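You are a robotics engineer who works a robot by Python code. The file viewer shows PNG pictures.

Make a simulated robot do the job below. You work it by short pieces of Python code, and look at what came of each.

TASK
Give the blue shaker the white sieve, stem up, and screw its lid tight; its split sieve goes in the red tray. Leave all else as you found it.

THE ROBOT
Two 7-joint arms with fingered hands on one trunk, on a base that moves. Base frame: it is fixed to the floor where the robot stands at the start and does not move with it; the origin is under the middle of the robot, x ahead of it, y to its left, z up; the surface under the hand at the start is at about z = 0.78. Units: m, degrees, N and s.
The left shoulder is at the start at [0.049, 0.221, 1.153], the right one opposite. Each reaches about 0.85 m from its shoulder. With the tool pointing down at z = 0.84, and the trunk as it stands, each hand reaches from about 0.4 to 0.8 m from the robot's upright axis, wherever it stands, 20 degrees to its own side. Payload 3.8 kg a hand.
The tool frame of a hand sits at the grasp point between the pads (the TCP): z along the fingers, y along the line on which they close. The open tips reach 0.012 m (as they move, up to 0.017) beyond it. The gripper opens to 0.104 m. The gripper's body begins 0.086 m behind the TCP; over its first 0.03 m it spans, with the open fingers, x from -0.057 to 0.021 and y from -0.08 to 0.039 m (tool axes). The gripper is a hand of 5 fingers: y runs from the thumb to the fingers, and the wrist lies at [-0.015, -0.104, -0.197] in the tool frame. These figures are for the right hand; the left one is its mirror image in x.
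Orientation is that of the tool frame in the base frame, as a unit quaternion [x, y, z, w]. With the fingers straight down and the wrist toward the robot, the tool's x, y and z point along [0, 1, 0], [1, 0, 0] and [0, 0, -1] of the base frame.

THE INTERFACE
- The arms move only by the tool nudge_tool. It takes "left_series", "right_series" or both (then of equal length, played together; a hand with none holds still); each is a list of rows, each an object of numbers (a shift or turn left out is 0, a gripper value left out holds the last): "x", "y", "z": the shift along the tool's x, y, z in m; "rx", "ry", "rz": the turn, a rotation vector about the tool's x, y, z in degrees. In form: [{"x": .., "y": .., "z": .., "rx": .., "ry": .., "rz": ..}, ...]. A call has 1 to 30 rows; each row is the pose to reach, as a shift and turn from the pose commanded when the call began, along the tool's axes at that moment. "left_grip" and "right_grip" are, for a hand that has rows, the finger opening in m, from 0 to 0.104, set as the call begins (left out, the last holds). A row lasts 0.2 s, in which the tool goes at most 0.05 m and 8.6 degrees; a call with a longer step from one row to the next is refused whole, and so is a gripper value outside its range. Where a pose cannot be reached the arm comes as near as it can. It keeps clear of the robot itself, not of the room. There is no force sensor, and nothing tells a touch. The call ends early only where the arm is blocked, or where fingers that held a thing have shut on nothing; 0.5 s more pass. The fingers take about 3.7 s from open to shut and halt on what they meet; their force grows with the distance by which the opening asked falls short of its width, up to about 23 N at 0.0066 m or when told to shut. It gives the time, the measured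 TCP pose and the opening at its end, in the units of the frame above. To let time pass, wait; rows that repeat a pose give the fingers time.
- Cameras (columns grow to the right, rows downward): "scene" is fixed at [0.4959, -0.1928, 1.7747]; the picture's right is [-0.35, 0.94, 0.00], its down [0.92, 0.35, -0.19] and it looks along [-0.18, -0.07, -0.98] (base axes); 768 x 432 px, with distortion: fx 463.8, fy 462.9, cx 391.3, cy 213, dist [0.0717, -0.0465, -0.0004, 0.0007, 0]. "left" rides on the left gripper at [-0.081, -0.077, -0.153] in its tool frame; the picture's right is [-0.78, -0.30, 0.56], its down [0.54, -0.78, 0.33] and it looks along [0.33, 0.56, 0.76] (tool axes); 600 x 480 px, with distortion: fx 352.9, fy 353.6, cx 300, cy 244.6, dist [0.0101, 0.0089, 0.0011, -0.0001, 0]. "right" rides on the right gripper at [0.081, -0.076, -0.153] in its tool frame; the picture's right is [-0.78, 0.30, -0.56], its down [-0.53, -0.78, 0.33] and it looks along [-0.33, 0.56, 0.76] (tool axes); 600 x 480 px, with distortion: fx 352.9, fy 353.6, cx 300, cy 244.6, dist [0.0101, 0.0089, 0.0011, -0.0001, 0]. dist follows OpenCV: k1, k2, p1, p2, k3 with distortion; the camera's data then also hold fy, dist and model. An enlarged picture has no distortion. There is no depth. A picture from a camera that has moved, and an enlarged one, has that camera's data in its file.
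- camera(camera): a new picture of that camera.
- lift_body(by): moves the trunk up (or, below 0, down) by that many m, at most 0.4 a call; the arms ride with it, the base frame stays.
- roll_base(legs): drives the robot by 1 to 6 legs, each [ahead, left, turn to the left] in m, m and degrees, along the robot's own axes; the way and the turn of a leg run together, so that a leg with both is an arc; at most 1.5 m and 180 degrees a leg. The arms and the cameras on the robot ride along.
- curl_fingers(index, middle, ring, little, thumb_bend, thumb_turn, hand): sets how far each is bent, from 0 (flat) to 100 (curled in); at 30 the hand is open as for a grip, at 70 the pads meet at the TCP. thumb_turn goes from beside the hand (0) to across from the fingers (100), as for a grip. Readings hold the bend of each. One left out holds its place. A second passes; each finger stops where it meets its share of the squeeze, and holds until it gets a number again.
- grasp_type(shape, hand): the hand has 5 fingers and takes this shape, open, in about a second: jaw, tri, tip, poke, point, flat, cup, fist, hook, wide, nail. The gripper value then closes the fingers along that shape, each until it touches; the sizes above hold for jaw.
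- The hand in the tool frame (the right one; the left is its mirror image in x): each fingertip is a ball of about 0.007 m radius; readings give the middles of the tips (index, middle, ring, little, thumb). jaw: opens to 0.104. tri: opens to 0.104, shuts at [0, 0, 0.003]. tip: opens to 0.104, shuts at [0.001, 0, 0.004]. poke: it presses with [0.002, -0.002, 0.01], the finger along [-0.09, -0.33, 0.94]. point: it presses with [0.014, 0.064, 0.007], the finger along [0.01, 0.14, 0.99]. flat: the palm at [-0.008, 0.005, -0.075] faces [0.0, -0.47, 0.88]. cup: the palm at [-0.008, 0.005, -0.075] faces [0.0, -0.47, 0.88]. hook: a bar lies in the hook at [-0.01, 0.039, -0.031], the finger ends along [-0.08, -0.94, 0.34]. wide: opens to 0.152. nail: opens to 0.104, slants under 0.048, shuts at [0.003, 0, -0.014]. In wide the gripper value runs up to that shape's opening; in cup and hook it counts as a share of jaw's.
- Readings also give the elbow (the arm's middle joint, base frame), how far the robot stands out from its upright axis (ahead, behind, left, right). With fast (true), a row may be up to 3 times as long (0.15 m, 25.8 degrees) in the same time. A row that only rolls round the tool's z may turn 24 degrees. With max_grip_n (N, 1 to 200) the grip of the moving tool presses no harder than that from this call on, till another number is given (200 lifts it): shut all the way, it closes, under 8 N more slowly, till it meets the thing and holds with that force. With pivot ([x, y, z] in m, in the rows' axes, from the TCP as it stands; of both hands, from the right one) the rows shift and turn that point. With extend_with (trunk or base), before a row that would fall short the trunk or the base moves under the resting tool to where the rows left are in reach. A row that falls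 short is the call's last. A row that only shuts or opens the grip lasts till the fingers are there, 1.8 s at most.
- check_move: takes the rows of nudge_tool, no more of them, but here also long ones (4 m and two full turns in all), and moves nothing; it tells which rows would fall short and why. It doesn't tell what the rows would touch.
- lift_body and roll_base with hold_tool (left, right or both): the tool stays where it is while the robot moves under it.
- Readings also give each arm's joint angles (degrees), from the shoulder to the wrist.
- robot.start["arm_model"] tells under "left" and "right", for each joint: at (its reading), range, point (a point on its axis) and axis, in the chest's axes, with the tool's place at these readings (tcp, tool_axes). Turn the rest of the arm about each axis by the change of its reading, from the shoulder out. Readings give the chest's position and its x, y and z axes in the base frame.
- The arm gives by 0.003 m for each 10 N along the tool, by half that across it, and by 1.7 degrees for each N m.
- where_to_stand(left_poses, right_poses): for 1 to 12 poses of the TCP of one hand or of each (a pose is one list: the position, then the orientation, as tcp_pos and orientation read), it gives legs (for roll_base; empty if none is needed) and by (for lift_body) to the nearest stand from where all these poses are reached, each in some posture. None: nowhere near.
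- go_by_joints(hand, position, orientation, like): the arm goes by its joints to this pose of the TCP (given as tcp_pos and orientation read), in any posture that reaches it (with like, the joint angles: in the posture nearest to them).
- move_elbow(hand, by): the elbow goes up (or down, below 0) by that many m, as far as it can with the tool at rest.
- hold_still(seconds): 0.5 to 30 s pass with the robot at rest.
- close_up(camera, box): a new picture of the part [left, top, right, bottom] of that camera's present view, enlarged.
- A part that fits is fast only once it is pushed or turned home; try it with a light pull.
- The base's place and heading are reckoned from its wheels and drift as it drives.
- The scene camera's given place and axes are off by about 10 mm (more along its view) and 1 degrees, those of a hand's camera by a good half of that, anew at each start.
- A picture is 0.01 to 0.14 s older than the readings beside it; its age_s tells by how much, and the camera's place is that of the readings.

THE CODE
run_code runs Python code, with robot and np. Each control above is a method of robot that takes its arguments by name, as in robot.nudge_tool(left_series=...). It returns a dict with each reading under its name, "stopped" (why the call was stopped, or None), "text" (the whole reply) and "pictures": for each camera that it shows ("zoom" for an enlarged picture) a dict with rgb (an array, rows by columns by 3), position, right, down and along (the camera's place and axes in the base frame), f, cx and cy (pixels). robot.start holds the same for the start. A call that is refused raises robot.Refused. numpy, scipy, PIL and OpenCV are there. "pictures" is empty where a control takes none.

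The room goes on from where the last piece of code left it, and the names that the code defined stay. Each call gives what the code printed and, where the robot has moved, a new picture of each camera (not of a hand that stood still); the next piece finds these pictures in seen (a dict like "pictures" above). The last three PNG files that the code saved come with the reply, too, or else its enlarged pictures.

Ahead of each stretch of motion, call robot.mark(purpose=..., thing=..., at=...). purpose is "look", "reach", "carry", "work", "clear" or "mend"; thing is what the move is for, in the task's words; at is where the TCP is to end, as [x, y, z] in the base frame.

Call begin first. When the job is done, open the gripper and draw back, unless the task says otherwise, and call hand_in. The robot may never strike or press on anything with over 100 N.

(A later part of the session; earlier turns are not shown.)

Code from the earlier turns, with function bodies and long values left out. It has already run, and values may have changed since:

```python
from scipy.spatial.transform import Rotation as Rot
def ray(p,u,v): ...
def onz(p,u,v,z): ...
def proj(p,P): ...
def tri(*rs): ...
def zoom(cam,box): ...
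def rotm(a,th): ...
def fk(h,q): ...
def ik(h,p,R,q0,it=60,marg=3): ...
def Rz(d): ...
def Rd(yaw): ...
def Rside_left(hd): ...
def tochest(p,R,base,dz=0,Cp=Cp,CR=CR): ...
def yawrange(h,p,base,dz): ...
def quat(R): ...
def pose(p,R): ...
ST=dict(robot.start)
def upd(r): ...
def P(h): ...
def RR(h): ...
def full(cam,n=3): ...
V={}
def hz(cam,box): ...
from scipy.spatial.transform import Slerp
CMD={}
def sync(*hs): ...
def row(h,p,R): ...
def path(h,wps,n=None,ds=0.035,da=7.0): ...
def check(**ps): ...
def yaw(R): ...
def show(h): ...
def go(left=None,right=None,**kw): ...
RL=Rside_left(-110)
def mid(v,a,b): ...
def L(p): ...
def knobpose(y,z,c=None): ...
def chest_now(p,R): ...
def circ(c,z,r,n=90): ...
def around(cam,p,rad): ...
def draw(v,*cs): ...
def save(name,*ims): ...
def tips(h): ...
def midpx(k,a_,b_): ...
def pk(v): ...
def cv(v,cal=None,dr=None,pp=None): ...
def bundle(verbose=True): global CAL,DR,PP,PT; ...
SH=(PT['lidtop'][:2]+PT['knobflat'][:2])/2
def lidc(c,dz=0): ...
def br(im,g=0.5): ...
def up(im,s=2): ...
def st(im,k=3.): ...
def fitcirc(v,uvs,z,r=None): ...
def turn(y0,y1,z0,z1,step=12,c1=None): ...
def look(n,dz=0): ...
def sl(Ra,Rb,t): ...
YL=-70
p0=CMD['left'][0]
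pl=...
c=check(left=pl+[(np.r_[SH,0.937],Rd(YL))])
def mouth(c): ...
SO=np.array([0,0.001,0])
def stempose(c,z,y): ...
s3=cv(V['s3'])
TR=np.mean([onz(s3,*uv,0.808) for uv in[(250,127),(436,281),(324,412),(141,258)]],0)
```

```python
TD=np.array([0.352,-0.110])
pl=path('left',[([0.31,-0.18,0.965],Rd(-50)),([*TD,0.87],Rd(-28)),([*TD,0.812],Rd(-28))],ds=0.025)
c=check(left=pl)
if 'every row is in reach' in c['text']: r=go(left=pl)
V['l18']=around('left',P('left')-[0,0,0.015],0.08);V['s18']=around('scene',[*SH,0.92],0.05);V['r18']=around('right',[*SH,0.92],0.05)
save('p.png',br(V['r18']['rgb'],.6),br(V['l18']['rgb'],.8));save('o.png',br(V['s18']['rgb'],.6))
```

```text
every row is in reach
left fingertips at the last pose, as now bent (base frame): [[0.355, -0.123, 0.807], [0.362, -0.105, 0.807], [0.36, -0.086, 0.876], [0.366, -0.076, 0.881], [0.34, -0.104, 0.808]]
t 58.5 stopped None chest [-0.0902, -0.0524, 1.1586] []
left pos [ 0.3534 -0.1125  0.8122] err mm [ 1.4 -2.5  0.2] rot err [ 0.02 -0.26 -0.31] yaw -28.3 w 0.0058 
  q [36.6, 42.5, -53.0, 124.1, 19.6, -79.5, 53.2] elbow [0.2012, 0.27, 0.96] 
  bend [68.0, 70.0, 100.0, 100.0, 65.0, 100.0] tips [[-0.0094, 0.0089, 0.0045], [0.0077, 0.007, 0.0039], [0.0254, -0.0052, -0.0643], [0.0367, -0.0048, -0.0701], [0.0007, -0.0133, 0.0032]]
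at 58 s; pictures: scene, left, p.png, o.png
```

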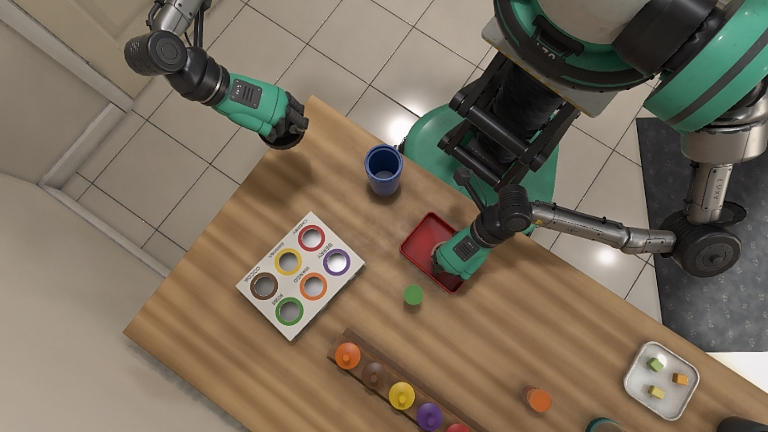

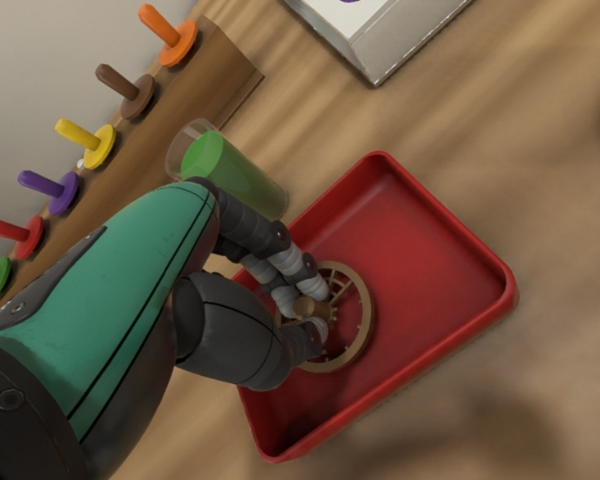

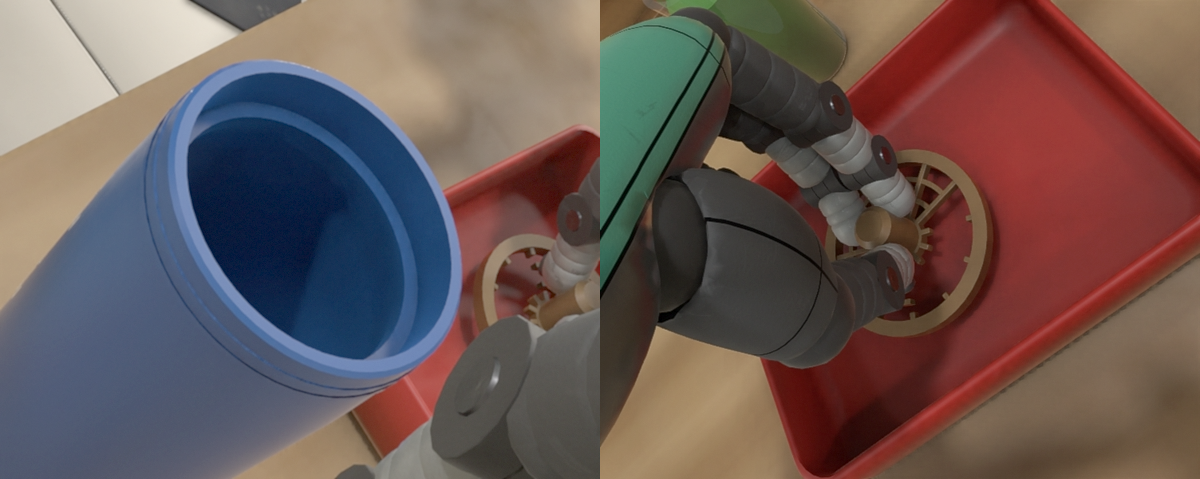

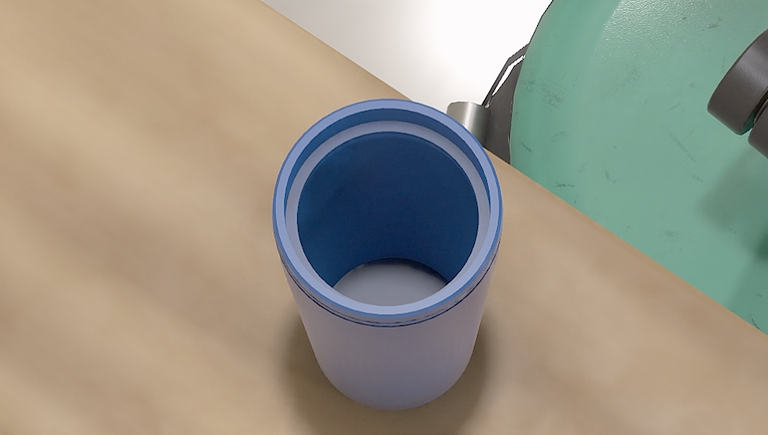

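```python
V['left18']=dict(full('left',2),st=1);V['right18']=dict(full('right',2),st=1);V['scene18']=dict(full('scene',2),st=1)
r=go(left=path('left',[([*TD,0.803],Rd(-28))],n=2))
robot.mark(purpose='clear',thing='split sieve',at=[*L(TD),0.803])
r=go(left=[CMD['left']],left_grip=0.040)
WS=np.array([0.800,-0.062])
for y in(-10,-25): print(robot.where_to_stand(left_poses=[pose([*WS,0.80],Rd(y)),pose([*WS,0.93],Rd(y))])['text'])
sc=cv(dict(seen['scene'],cam='scene'));
print('knee',tri(ray(sc,459,104),ray(cv(V['right18']),240,170)),tri(ray(sc,528,163),ray(cv(V['right18']),490,136)))
for fw in(0.08,0.1,0.12,0.14):
  for tn in(0,-10):
    base=[-0.1+fw*np.cos(np.radians(-19.7)),-0.0486+fw*np.sin(np.radians(-19.7)),-19.7+tn]
    q,e=ik('left',*tochest([*WS,0.80],Rd(-15),base,0),[60,10,-40,60,30,-60,40],150);print(fw,tn,q.round(0),round(e,4))
save('a.png',V['left18']['rgb']);save('b.png',V['right18']['rgb'])
```

```text
t 59.4 stopped None chest [-0.0902, -0.0524, 1.1583] []
left pos [ 0.3552 -0.1107  0.8038] err mm [ 3.2 -0.7  0.8] rot err [ 0.08 -0.35 -0.15] yaw -28.2 w 0.0058 
  q [36.7, 43.2, -54.4, 123.4, 19.0, -78.0, 54.1] elbow [0.2006, 0.2704, 0.9629] 
  bend [68.0, 70.0, 100.0, 100.0, 65.0, 100.0] tips [[-0.0094, 0.0089, 0.0045], [0.0077, 0.007, 0.0039], [0.0254, -0.0052, -0.0643], [0.0367, -0.0048, -0.0701], [-0.001, -0.0127, 0.0028]]
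t 61.1 stopped None chest [-0.0901, -0.0524, 1.1583] []
left pos [ 0.3549 -0.111   0.8038] err mm [ 2.9 -1.   0.8] rot err [ 0.02 -0.26 -0.25] yaw -28.2 w 0.041 
  q [36.8, 43.2, -54.4, 123.4, 19.1, -78.0, 54.1] elbow [0.2006, 0.2704, 0.9629] 
  bend [55.0, 55.0, 96.0, 97.0, 54.0, 100.0] tips [[-0.0098, 0.0274, 0.0039], [0.0076, 0.0263, 0.0043], [0.0252, -0.0077, -0.0564], [0.0362, -0.0085, -0.063], [0.0005, -0.0288, 0.0033]]
legs: [[0.15, -0.075, 0.0], [0.0, 0.0, -15.0]]
by: -0.1
legs: [[0.15, -0.075, 0.0], [0.0, 0.0, -15.0]]
by: -0.1
knee (array([-0.0167, -0.1993,  0.7269]), [np.float64(0.004805300628622736), np.float64(0.004805300628622736)]) (array([ 0.0748, -0.0052,  0.756 ]), [np.float64(0.008356603173672763), np.float64(0.00835660317367267)])
0.08 0 [ 81.   9. -72.   5.  72. -39.   0.] 0.0258
0.08 -10 [ 65.  30. -34.  36.  38. -51.  11.] 0.0
0.1 0 [ 78.  12. -43.  13.  43. -43.   3.] 0.0003
0.1 -10 [ 59.  35. -34.  49.  37. -54.  16.] 0.0002
0.12 0 [ 66.  21. -39.  39.  36. -52.  13.] 0.0
0.12 -10 [ 54.  39. -33.  59.  37. -57.  20.] 0.0002
0.14 0 [ 61.  26. -39.  51.  35. -56.  17.] 0.0
0.14 -10 [ 49.  42. -32.  67.  37. -58.  24.] 0.0
at 61 s; pictures: scene, left, a.png, b.png
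```

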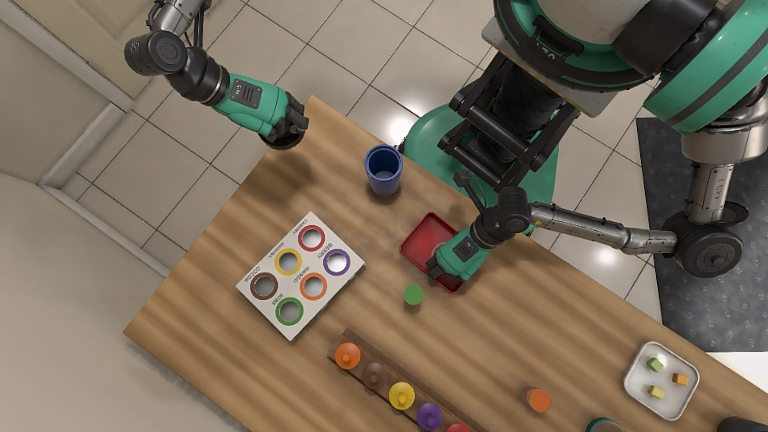

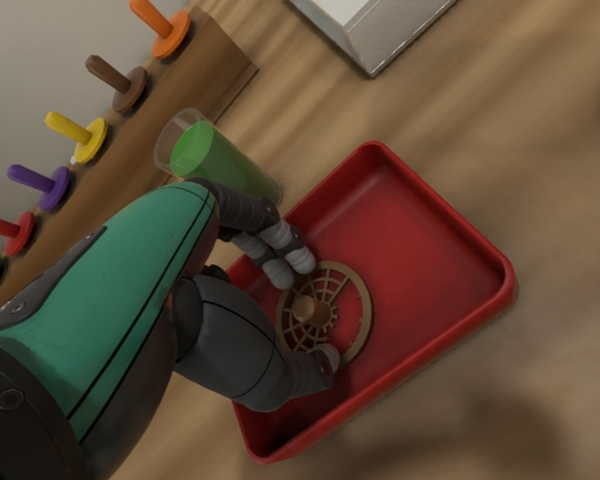

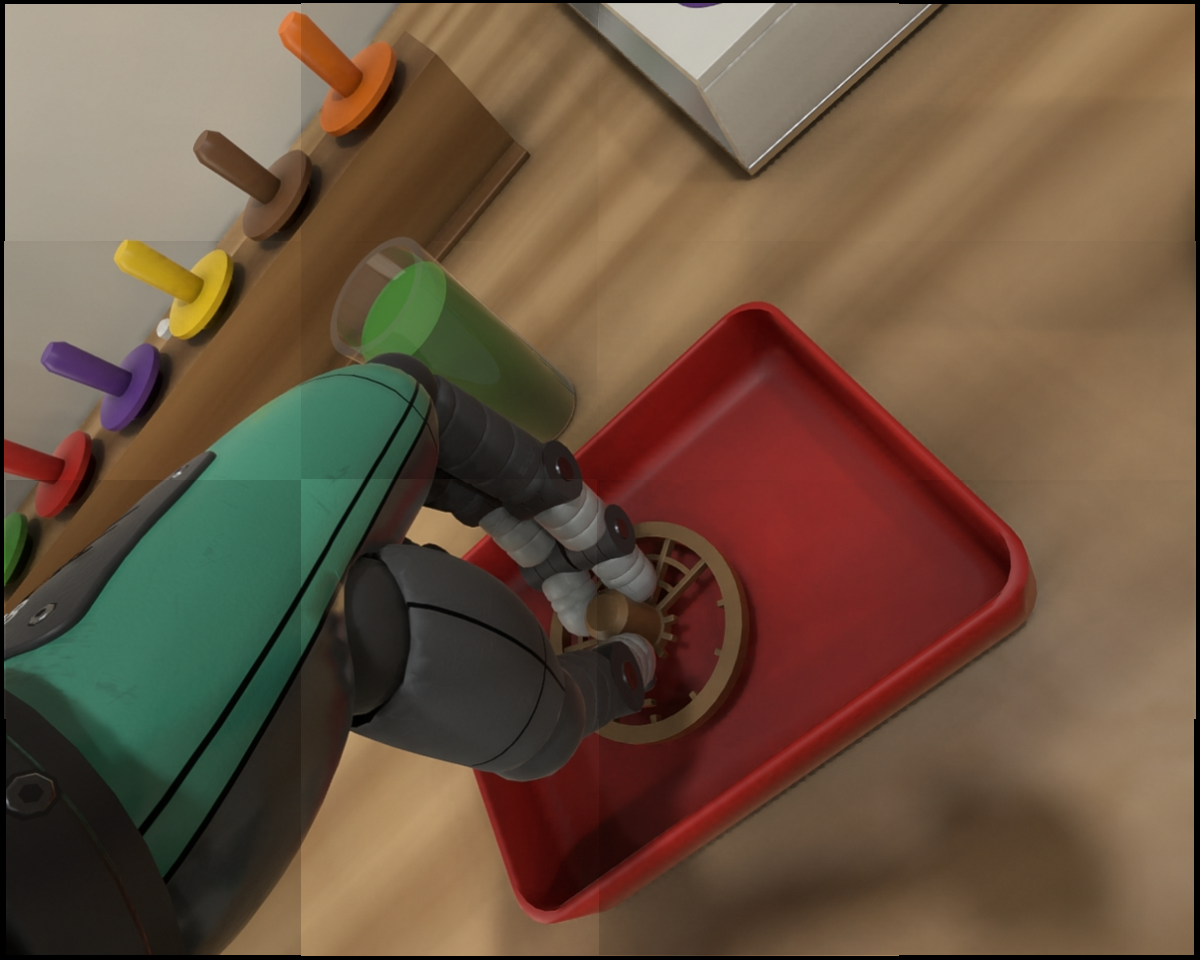

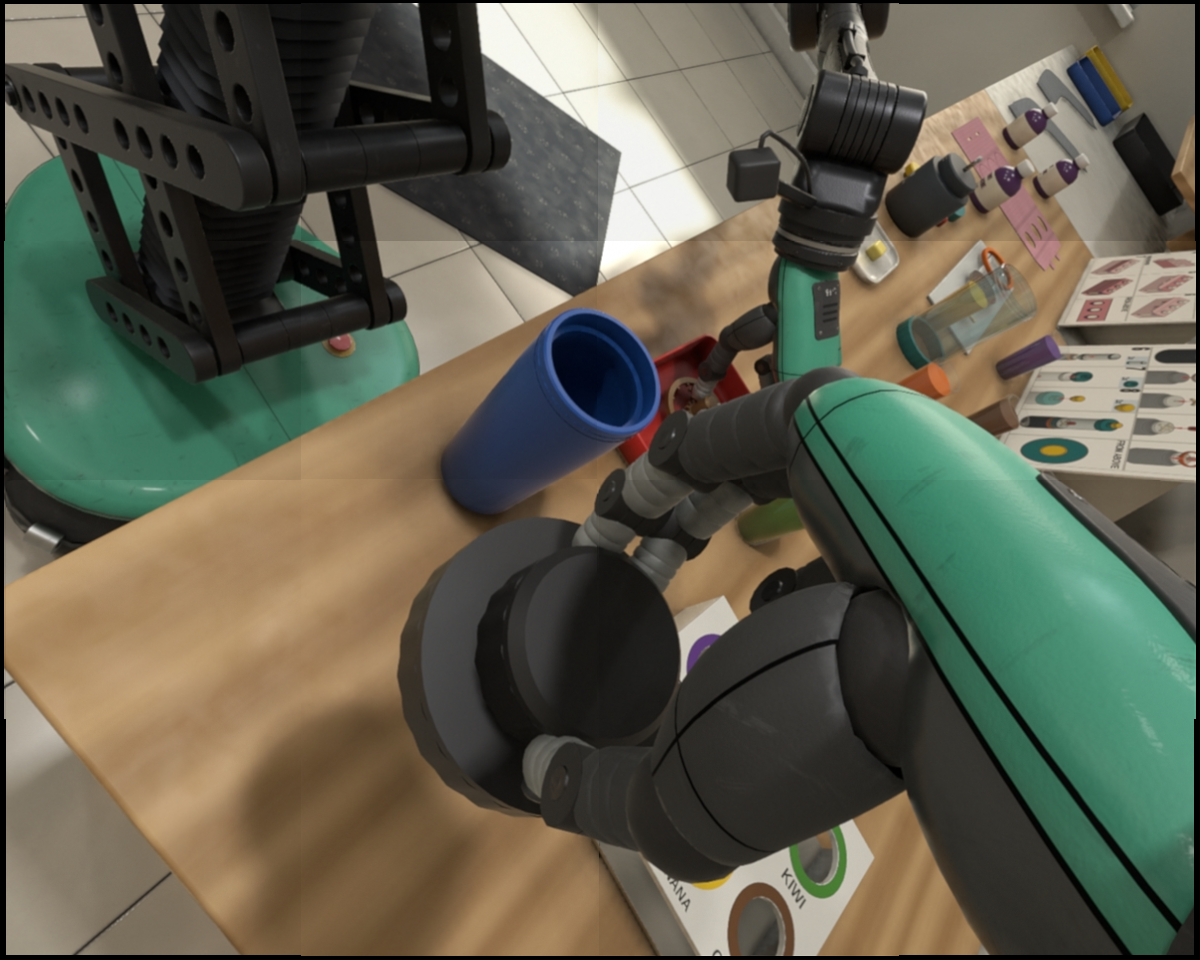

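```python
robot.mark(purpose='reach',thing='white sieve',at=[*L(WS),0.80])
pl=path('left',[([*TD,0.87],Rd(-28)),([0.39,-0.08,0.95],Rd(-20)),([0.48,0.0,0.975],Rd(-8))])
c=check(left=pl)
assert 'every row is in reach' in c['text']
r=go(left=pl)
r=upd(robot.roll_base(legs=[[0.08,0.01,-15]]));print(r['stopped'],r['robot x, y, heading']);sync();CUR=2
show('left');show('right')
pl=path('left',[([0.74,-0.075,0.95],Rd(-20)),([*WS,0.86],Rd(-20))])
c=check(left=pl+[([*WS,0.795],Rd(-20))])
```

```text
every row is in reach
left fingertips at the last pose, as now bent (base frame): [[0.506, -0.013, 0.971], [0.507, 0.004, 0.971], [0.476, 0.025, 1.031], [0.476, 0.036, 1.038], [0.452, 0.003, 0.972]]
t 63.5 stopped None chest [-0.0902, -0.0524, 1.1583] []
left pos [ 0.4824 -0.0008  0.9734] err mm [ 2.4 -0.8 -1.6] rot err [ 0.06 -0.25 -0.11] yaw -8.1 w 0.041 
  q [51.5, 49.4, -32.2, 116.7, 39.3, -96.0, 49.5] elbow [0.2395, 0.291, 1.0237] 
  bend [55.0, 55.0, 95.0, 96.0, 54.0, 100.0] tips [[-0.0098, 0.0274, 0.0039], [0.0076, 0.0263, 0.0043], [0.0248, -0.0088, -0.0553], [0.0372, -0.0079, -0.0621], [0.0005, -0.0288, 0.0033]]
None [-0.0239, -0.078, -34.0]
left pos [ 0.5514 -0.1761  0.9744] err mm [0. 0. 0.] rot err [0. 0. 0.] yaw -22.4 w 0.041 
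  q [51.5, 49.3, -32.2, 116.6, 39.4, -96.1, 49.5] elbow [0.39, 0.1659, 1.0247] 
  bend [55.0, 55.0, 95.0, 96.0, 54.0, 100.0] tips [[-0.0098, 0.0274, 0.0039], [0.0076, 0.0263, 0.0043], [0.0248, -0.0088, -0.0553], [0.0372, -0.0079, -0.0621], [0.0005, -0.0288, 0.0033]]
right pos [ 0.2286 -0.5756  1.0296] err mm [0. 0. 0.] rot err [0. 0. 0.] yaw 85.5 w 0.0394 
  q [114.0, 54.2, -101.9, 75.2, 135.9, -98.6, -95.3] elbow [-0.0774, -0.5756, 1.2013] 
  bend [54.0, 55.0, 100.0, 100.0, 55.0, 100.0] tips [[0.0074, 0.027, 0.0039], [-0.0089, 0.0271, 0.0042], [-0.0244, -0.0042, -0.0664], [-0.0372, -0.0056, -0.0701], [-0.0016, -0.0314, 0.003]]
every row is in reach
left fingertips at the last pose, as now bent (base frame): [[0.821, -0.08, 0.79], [0.826, -0.064, 0.79], [0.8, -0.036, 0.849], [0.804, -0.025, 0.856], [0.772, -0.052, 0.791]]
at 65 s; pictures: scene, right, left
```

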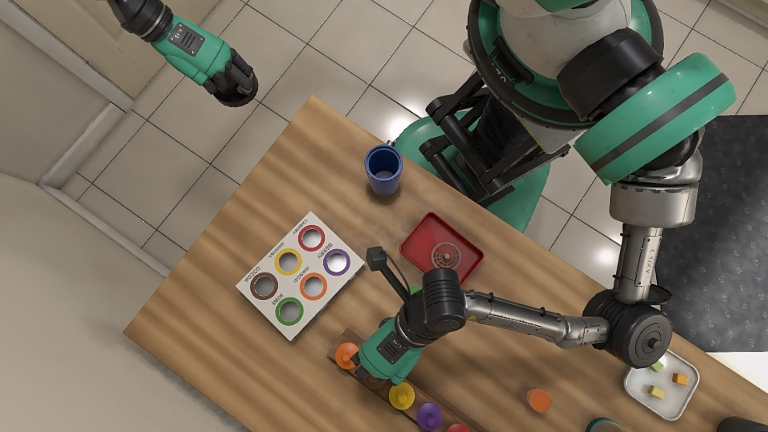

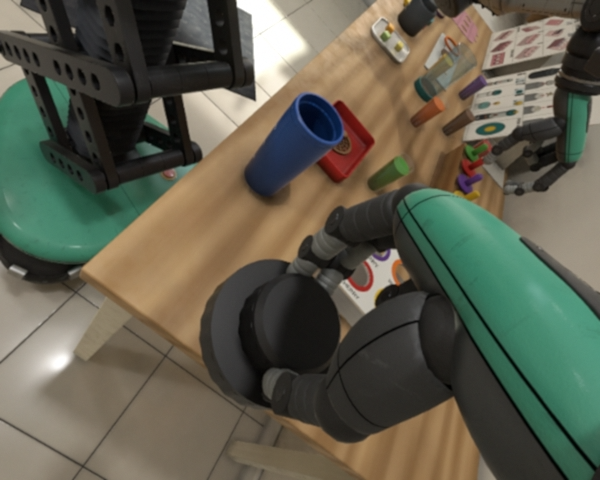

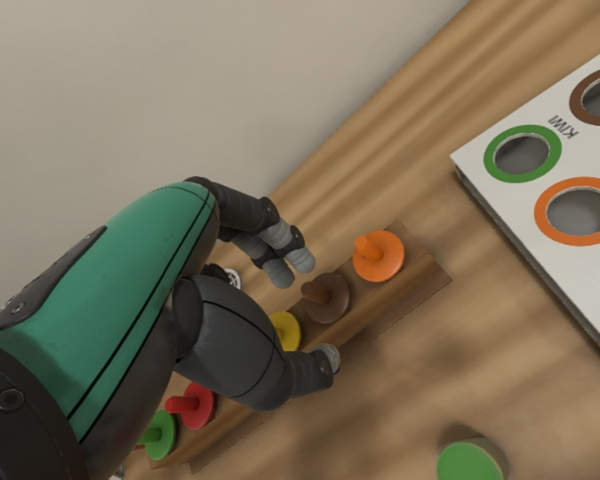

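```python
V['left19']=dict(full('left',2),st=2)
r=go(left=pl)
V['l20']=around('left',[*WS,0.79],0.05)
save('p.png',draw(V['l20'],circ(WS,0.7855,0.031),circ(WS,0.805,0.0055,16)))
```

```text
t 68.0 stopped None chest [-0.0171, -0.0823, 1.1579] []
left pos [ 0.7984 -0.0629  0.8598] err mm [-1.6 -0.9 -0.2] rot err [-0.03 -0.16 -0.2 ] yaw -20.2 w 0.041 
  q [60.4, 41.8, -29.1, 53.2, 43.2, -60.6, 8.4] elbow [0.4048, 0.1209, 1.0349] 
  bend [55.0, 55.0, 95.0, 96.0, 54.0, 100.0] tips [[-0.0098, 0.0274, 0.0039], [0.0076, 0.0263, 0.0043], [0.0248, -0.0088, -0.0553], [0.0372, -0.0079, -0.0621], [0.0005, -0.0288, 0.0033]]
at 68 s; pictures: scene, left, p.png
```

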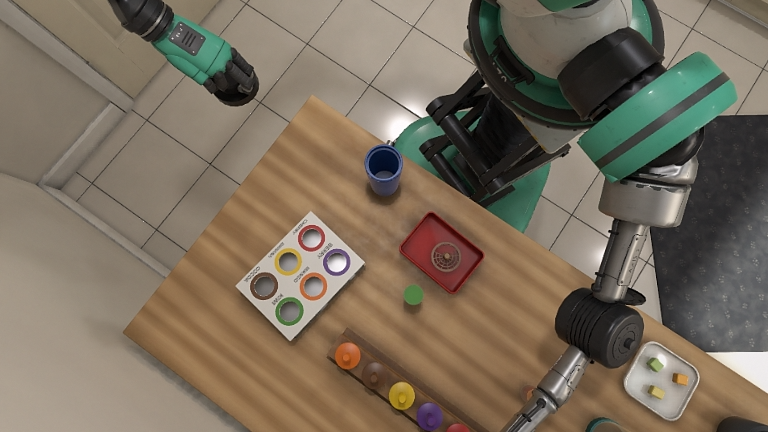

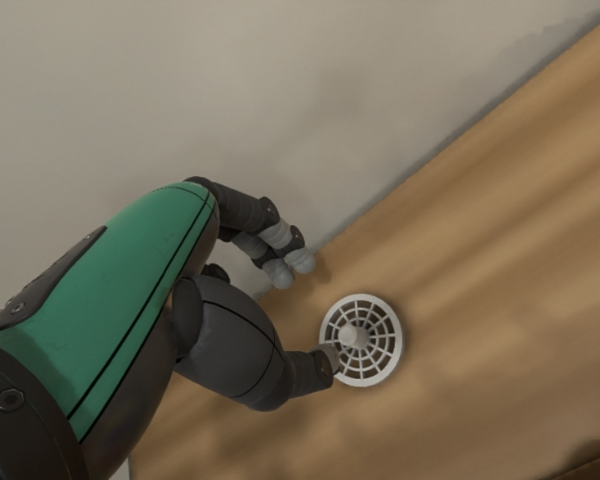

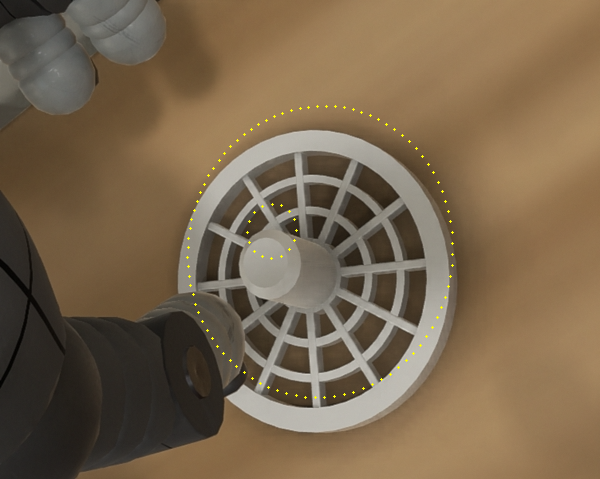

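```python
w=cv(V['l20']);E=[(178,285),(312,130),(448,275),(310,432),(215,175),(410,172),(415,385),(235,405)]
for z in(0.782,0.785,0.788): print(z,fitcirc(w,E,z))
print([onz(w,267,266,z) for z in(0.802,0.805,0.808)])
def intool(v,p): return v['tR'].T@(np.array(p)-v['tp'])
v=V['l17'];E17=[(320,103),(441,235),(305,390),(184,265),(400,135),(405,340)]
for dz in(0.012,0.014,0.016):
    c=fitcirc(cv(v),E17,v['tp'][2]-dz);print(dz,intool(v,np.r_[c[0][:2],v['tp'][2]-dz]),c[0][2],c[1],intool(v,onz(cv(v),254,228,v['tp'][2]-dz+0.0195)))
```

```text
0.782 (array([ 0.7984, -0.0557,  0.0323]), np.float64(0.0004997017270938278))
0.785 (array([ 0.7971, -0.0564,  0.0319]), np.float64(0.0004934353956191004))
0.788 (array([ 0.7958, -0.0571,  0.0315]), np.float64(0.00048716906409262267))
[array([ 0.797 , -0.0556,  0.802 ]), array([ 0.7957, -0.0563,  0.805 ]), array([ 0.7943, -0.0571,  0.808 ])]
0.012 [-0.0015 -0.0014  0.012 ] 0.030680138518378967 0.0007864191256403627 [-0.0015 -0.0028 -0.0075]
0.014 [-0.0006 -0.0005  0.014 ] 0.031036179863068655 0.0007955454758075929 [-0.0005 -0.0018 -0.0055]
0.016 [0.0003 0.0004 0.016 ] 0.03139222120777364 0.0008046718259665415 [ 0.0005 -0.0008 -0.0035]
at 68 s; pictures: none, as the robot has not moved
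```

```python
SO=np.array([-0.0005,-0.001,0]);WS=np.array([0.7967,-0.0563])
robot.mark(purpose='reach',thing='white sieve',at=[*L(WS),0.80])
tg=stempose(WS+[0.0008,0.0005],0.8,-20)
r=go(left=path('left',[(tg[0]+[0,0,0.025],tg[1]),tg],n=5))
V['l21']=around('left',P('left')-[0,0,0.015],0.05)
def inhand(h='left'):
    c=P(h)+RR(h)@SO;return circ(c,c[2]-0.014,0.031),circ(c,c[2]+0.0055,0.0055,16)
save('p.png',draw(V['l21'],*inhand()))
```

```text
t 69.6 stopped None chest [-0.0169, -0.0825, 1.1579] []
left pos [ 0.7968 -0.0561  0.7952] err mm [-1.8 -0.4 -4.8] rot err [-0.03 -0.16 -0.2 ] yaw -20.2 w 0.041 
  q [56.4, 39.4, -28.8, 47.4, 43.2, -52.5, 6.1] elbow [0.3966, 0.116, 1.0175] 
  bend [55.0, 55.0, 95.0, 96.0, 54.0, 100.0] tips [[-0.0098, 0.0274, 0.0039], [0.0076, 0.0263, 0.0043], [0.0248, -0.0088, -0.0553], [0.0372, -0.0079, -0.0621], [0.0005, -0.0288, 0.0033]]
at 70 s; pictures: scene, left, p.png
```

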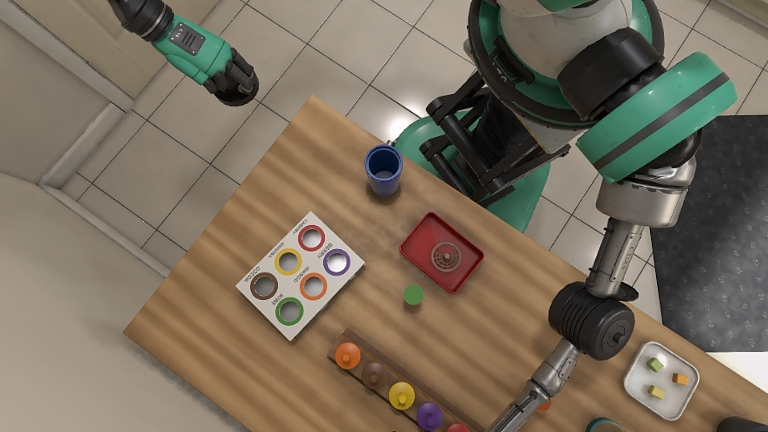

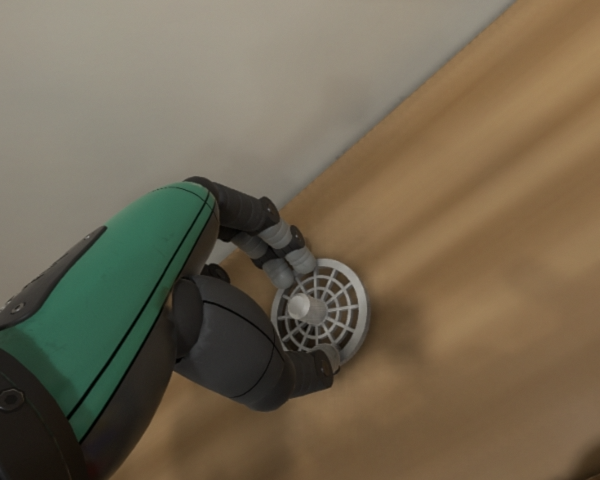

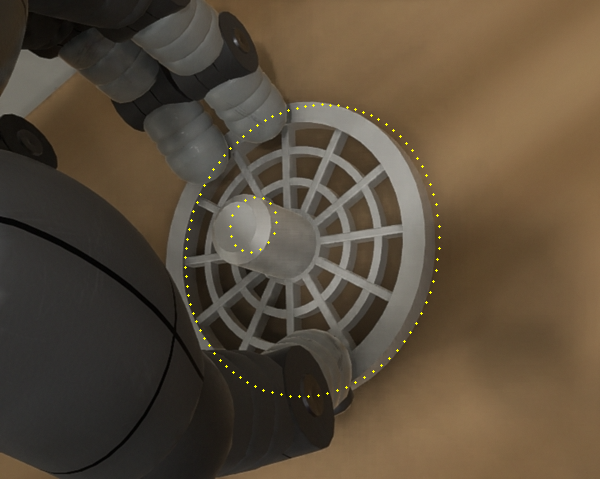

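```python
w=cv(V['l21']);print(fitcirc(w,[(305,101),(423,235),(167,250),(385,140),(395,330),(195,175)],0.785),onz(w,241,227,0.8045))
tg=(CMD['left'][0]+[0,0,0.0035],CMD['left'][1])
r=go(left=[tg]*8,left_grip=0.0,max_grip_n=8)
V['l22']=around('left',P('left')-[0,0,0.015],0.05)
save('p.png',draw(V['l22'],*inhand()))
```

```text
(array([ 0.7965, -0.0542,  0.0311]), np.float64(0.0005655362788979483)) [ 0.7949 -0.0551  0.8045]
t 71.6 stopped None chest [-0.0168, -0.0825, 1.1579] []
left pos [ 0.7976 -0.0546  0.8003] err mm [-1.   1.1 -3.2] rot err [-0.03 -0.16 -0.2 ] yaw -20.2 w 0.0057 
  q [56.7, 39.5, -28.8, 47.4, 43.2, -52.9, 6.0] elbow [0.3992, 0.1163, 1.0188] 
  bend [67.0, 69.0, 96.0, 98.0, 68.0, 100.0] tips [[-0.0091, 0.0112, 0.0036], [0.0092, 0.0075, 0.004], [0.0249, -0.0075, -0.0565], [0.037, -0.008, -0.064], [-0.0007, -0.0098, 0.0028]]
at 72 s; pictures: scene, left, p.png
```

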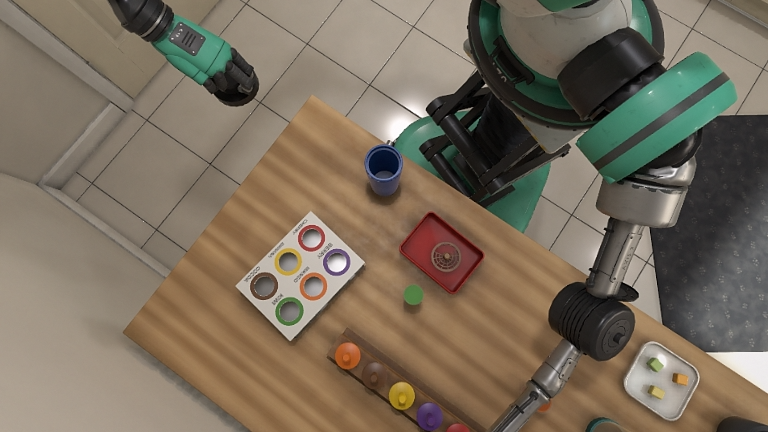

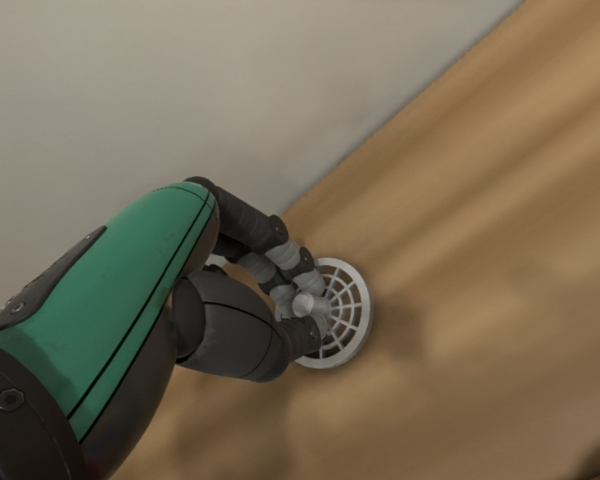

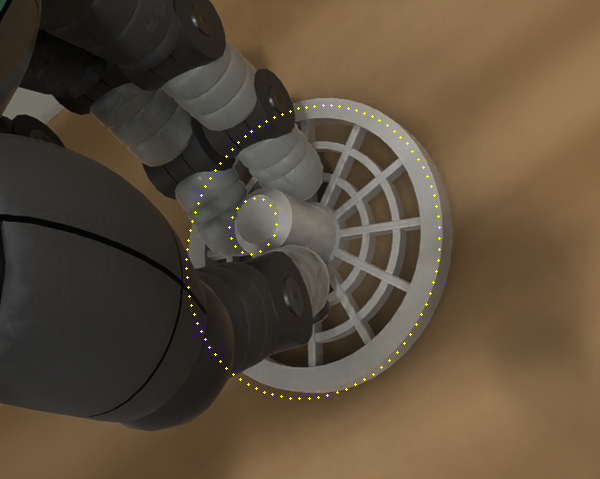

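```python
robot.mark(purpose='carry',thing='white sieve',at=[*L(SH),0.938])
p0=CMD['left'][0]
pl=path('left',[(p0+[-0.003,0,0.05],Rd(-20)),([0.75,-0.085,0.95],Rd(-24)),([0.42,-0.31,0.99],Rd(-62))],ds=0.032)
c=check(left=pl);print(len(pl))
assert 'every row is in reach' in c['text']
r=go(left=pl)
assert r['stopped'] is None and ST['left_width']>0.003
r=upd(robot.roll_base(legs=[[-0.081,-0.010,14.6]]));print(r['stopped'],r['robot x, y, heading']);sync();CUR=3
show('left');show('right')
V['l23']=around('left',P('left')-[0,0,0.015],0.05);V['r23']=around('right',[*SH,0.92],0.05);V['l23b']=around('left',[*SH,0.92],0.06)
save('p.png',draw(V['l23'],*inhand()),draw(V['r23'],*mouth(SH)));save('o.png',draw(V['l23b'],*mouth(SH)))
```

```text
every row is in reach
left fingertips at the last pose, as now bent (base frame): [[0.416, -0.323, 0.986], [0.43, -0.312, 0.986], [0.438, -0.291, 1.047], [0.447, -0.285, 1.054], [0.414, -0.3, 0.987]]
20
t 76.2 stopped None chest [-0.0168, -0.0824, 1.1578] []
left pos [ 0.419  -0.31    0.9864] err mm [-1.  -0.  -3.6] rot err [-0.22 -0.06  0.02] yaw -62.0 w 0.0047 
  q [59.6, 31.4, -42.4, 116.4, 46.8, -92.5, 29.6] elbow [0.3957, 0.0707, 1.011] 
  bend [67.0, 70.0, 100.0, 100.0, 68.0, 100.0] tips [[-0.0091, 0.0112, 0.0036], [0.0078, 0.0078, 0.0042], [0.0253, -0.0036, -0.0656], [0.037, -0.0052, -0.071], [-0.0017, -0.0106, 0.0039]]
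None [-0.0996, -0.0515, -20.0]
left pos [ 0.3842 -0.1679  0.9892] err mm [0. 0. 0.] rot err [0. 0. 0.] yaw -47.9 w 0.0047 
  q [59.6, 31.4, -42.3, 116.4, 46.9, -92.6, 29.6] elbow [0.2724, 0.193, 1.0054] 
  bend [67.0, 70.0, 100.0, 100.0, 68.0, 100.0] tips [[-0.0091, 0.0112, 0.0036], [0.0078, 0.0078, 0.0042], [0.0253, -0.0036, -0.0656], [0.037, -0.0052, -0.071], [-0.0017, -0.0106, 0.0039]]
right pos [ 0.2648 -0.4703  1.0305] err mm [0. 0. 0.] rot err [0. 0. 0.] yaw 99.6 w 0.0396 
  q [114.0, 54.2, -101.9, 75.2, 135.9, -98.7, -95.2] elbow [-0.0276, -0.5463, 1.2032] 
  bend [54.0, 55.0, 100.0, 100.0, 55.0, 100.0] tips [[0.0087, 0.027, 0.0041], [-0.0089, 0.0271, 0.0042], [-0.0244, -0.0042, -0.0664], [-0.0372, -0.0056, -0.0701], [-0.0001, -0.0322, 0.0031]]
at 78 s; pictures: scene, right, left, p.png, o.png
```

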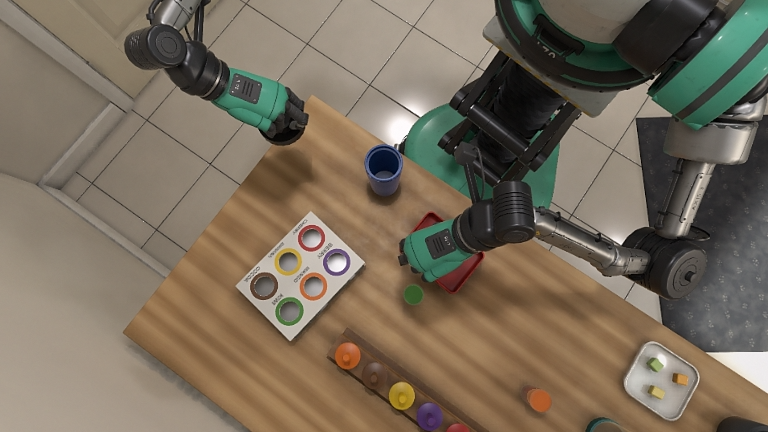

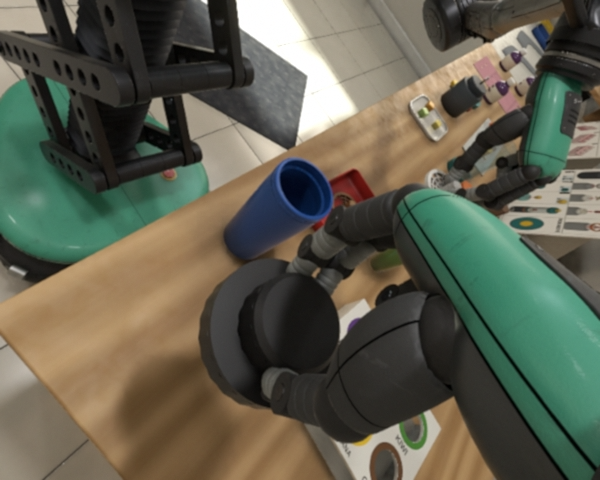

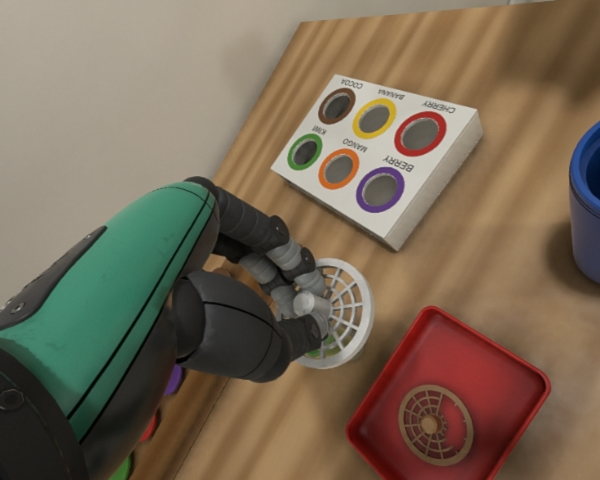

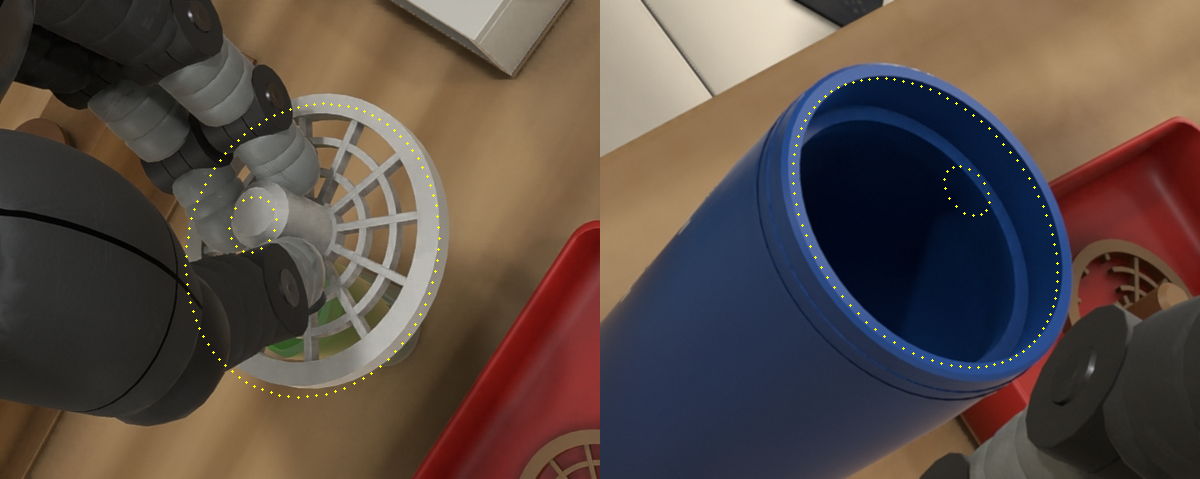

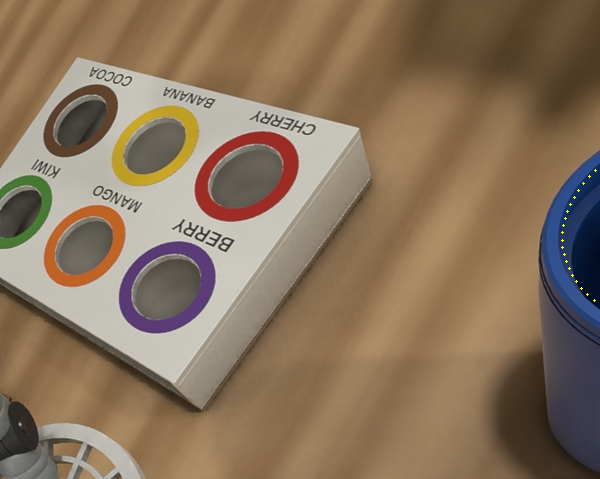

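```python
v=V['l23'];c=fitcirc(cv(v),[(322,94),(441,228),(305,386),(400,128),(410,325),(240,360),(188,240)],v['tp'][2]-0.014)
SO=intool(v,np.r_[c[0][:2],v['tp'][2]-0.014]);print(SO,c);SO[2]=0
c=fitcirc(cv(V['r23']),[(200,160),(285,77),(460,255),(372,362),(385,113),(245,295)],0.9297);print(c)
SH=np.array([0.2472,-0.2908])
pl=path('left',[(stempose(SH+[0.012,0.012],0.982,YL)[0],Rd(YL+2)),stempose(SH,0.957,YL)],ds=0.022)
r=go(left=pl)
def look2(n):
    V['l%d'%n]=around('left',[*SH,0.93],0.047);V['r%d'%n]=around('right',[*SH,0.93],0.047)
    save('p.png',br(draw(V['r%d'%n],mouth(SH)[0],inhand()[0]),.8),br(draw(V['l%d'%n],mouth(SH)[0],inhand()[0]),.8))
    save('q.png',br(V['r%d'%n]['rgb'],.8),br(V['l%d'%n]['rgb'],.8))
look2(24);print(P('left')+RR('left')@SO)
```

```text
[-0.0018  0.0006  0.014 ] (array([ 0.3833, -0.1697,  0.0308]), np.float64(0.000722506091544832))
(array([ 0.2473, -0.2895,  0.0327]), np.float64(0.0010108279519634097))
t 80.4 stopped None chest [-0.0916, -0.0532, 1.158] []
left pos [ 0.25   -0.2894  0.955 ] err mm [ 1.3  0.2 -2. ] rot err [ 0.02 -0.11 -0.19] yaw -70.2 w 0.0047 
  q [60.8, 13.4, -57.5, 114.5, 43.0, -89.3, 26.9] elbow [0.2619, 0.0977, 0.9921] 
  bend [67.0, 70.0, 100.0, 100.0, 68.0, 100.0] tips [[-0.0091, 0.0112, 0.0036], [0.0078, 0.0078, 0.0042], [0.0253, -0.0036, -0.0656], [0.037, -0.0052, -0.071], [-0.0017, -0.0106, 0.0039]]
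[ 0.2485 -0.2906  0.955 ]
at 80 s; pictures: scene, left, p.png, q.png
```

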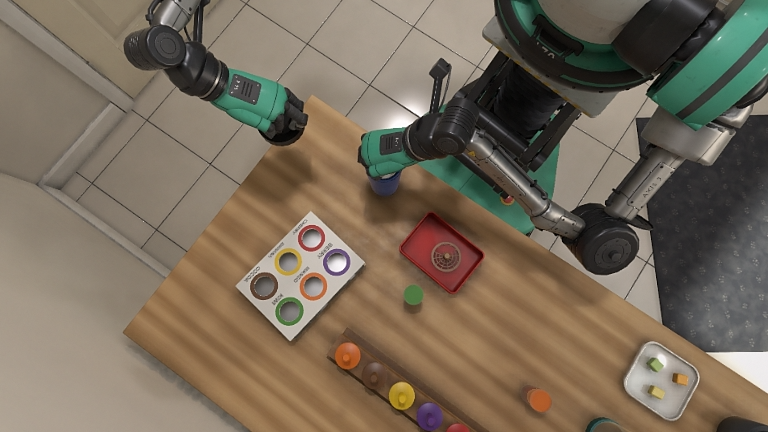

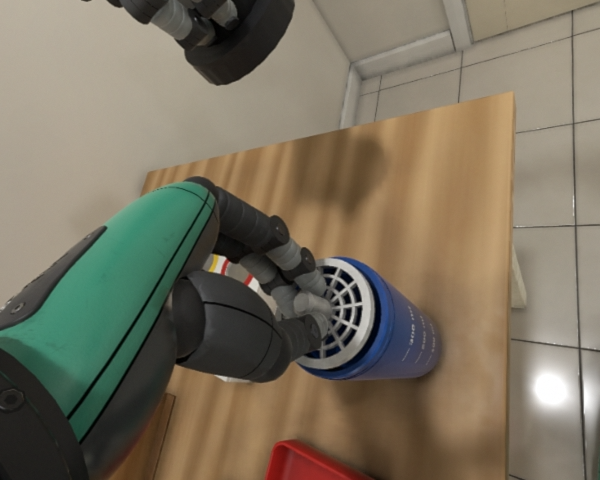

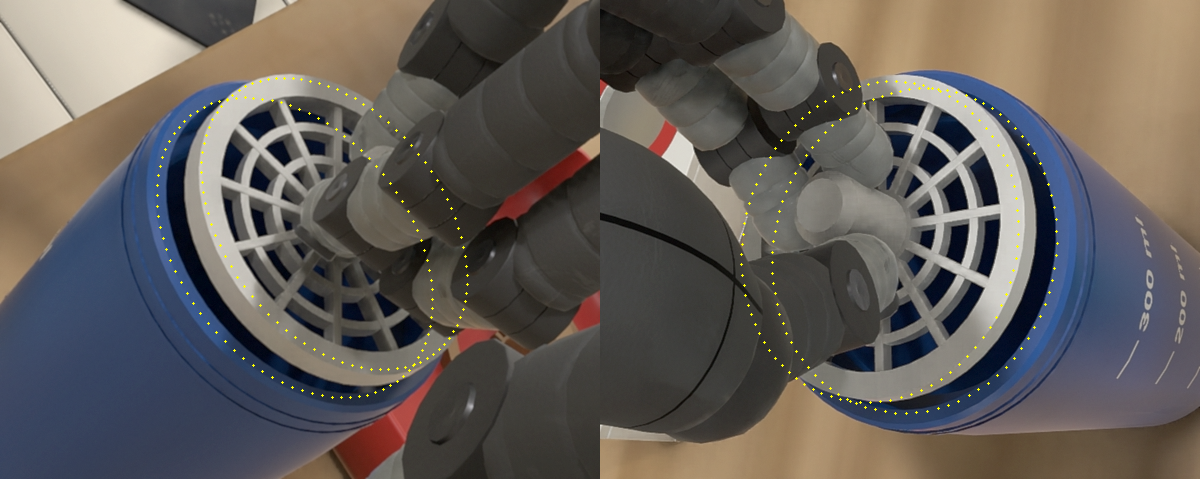

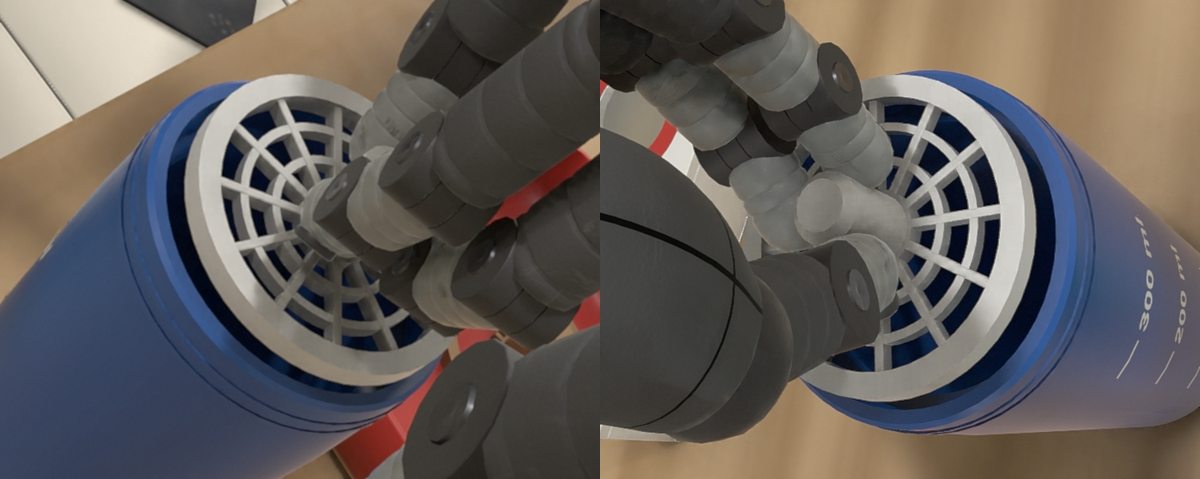

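```python
rv,lv=cv(V['r24']),cv(V['l24'])
mr=fitcirc(rv,[(167,190),(178,140),(207,107),(183,255),(230,335),(285,378),(350,393)],0.9297,0.0325)
ml=fitcirc(lv,[(455,235),(440,160),(400,110),(440,310),(390,378),(310,409)],0.9297,0.0325)
print(mr,ml)
for z in(0.939,0.941,0.943):
    a_=fitcirc(rv,[(199,170),(215,112),(280,73),(350,92),(220,255),(275,332),(375,374),(430,358)],z)
    b_=fitcirc(lv,[(290,74),(375,108),(424,222),(390,335),(270,401),(215,388)],z)
    print(z,a_,b_,a_[0][:2]-mr[0][:2],b_[0][:2]-ml[0][:2])
V['s24']=around('scene',[*SH,0.92],0.05)
save('o.png',draw(V['s24'],mouth(SH)[0]))
save('q.png',up(br(draw(V['r24'],circ(mr[0],0.9297,0.0325,40)),.6)[60:450,110:480]),up(br(draw(V['l24'],circ(ml[0],0.9297,0.0325,40)),.6)[60:450,150:520]))
```

```text
(array([ 0.2484, -0.2886,  0.03  ]), np.float64(0.0007188142695711414)) (array([ 0.2472, -0.2915,  0.03  ]), np.float64(0.00023625215009456108))
0.939 (array([ 0.249 , -0.2887,  0.0321]), np.float64(0.0010557721846363097)) (array([ 0.2491, -0.2918,  0.0319]), np.float64(0.0003961639364294389)) [ 0.0005 -0.0002] [ 0.0019 -0.0003]
0.941 (array([ 0.2485, -0.2909,  0.0318]), np.float64(0.0010470864199086938)) (array([ 0.2479, -0.2913,  0.0316]), np.float64(0.0003916706988090074)) [ 0.0001 -0.0024] [0.0007 0.0003]
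0.943 (array([ 0.2481, -0.2931,  0.0315]), np.float64(0.0010384006555323178)) (array([ 0.2468, -0.2907,  0.0312]), np.float64(0.00038717746112955365)) [-0.0003 -0.0046] [-0.0004  0.0008]
at 80 s; pictures: o.png, q.png
```

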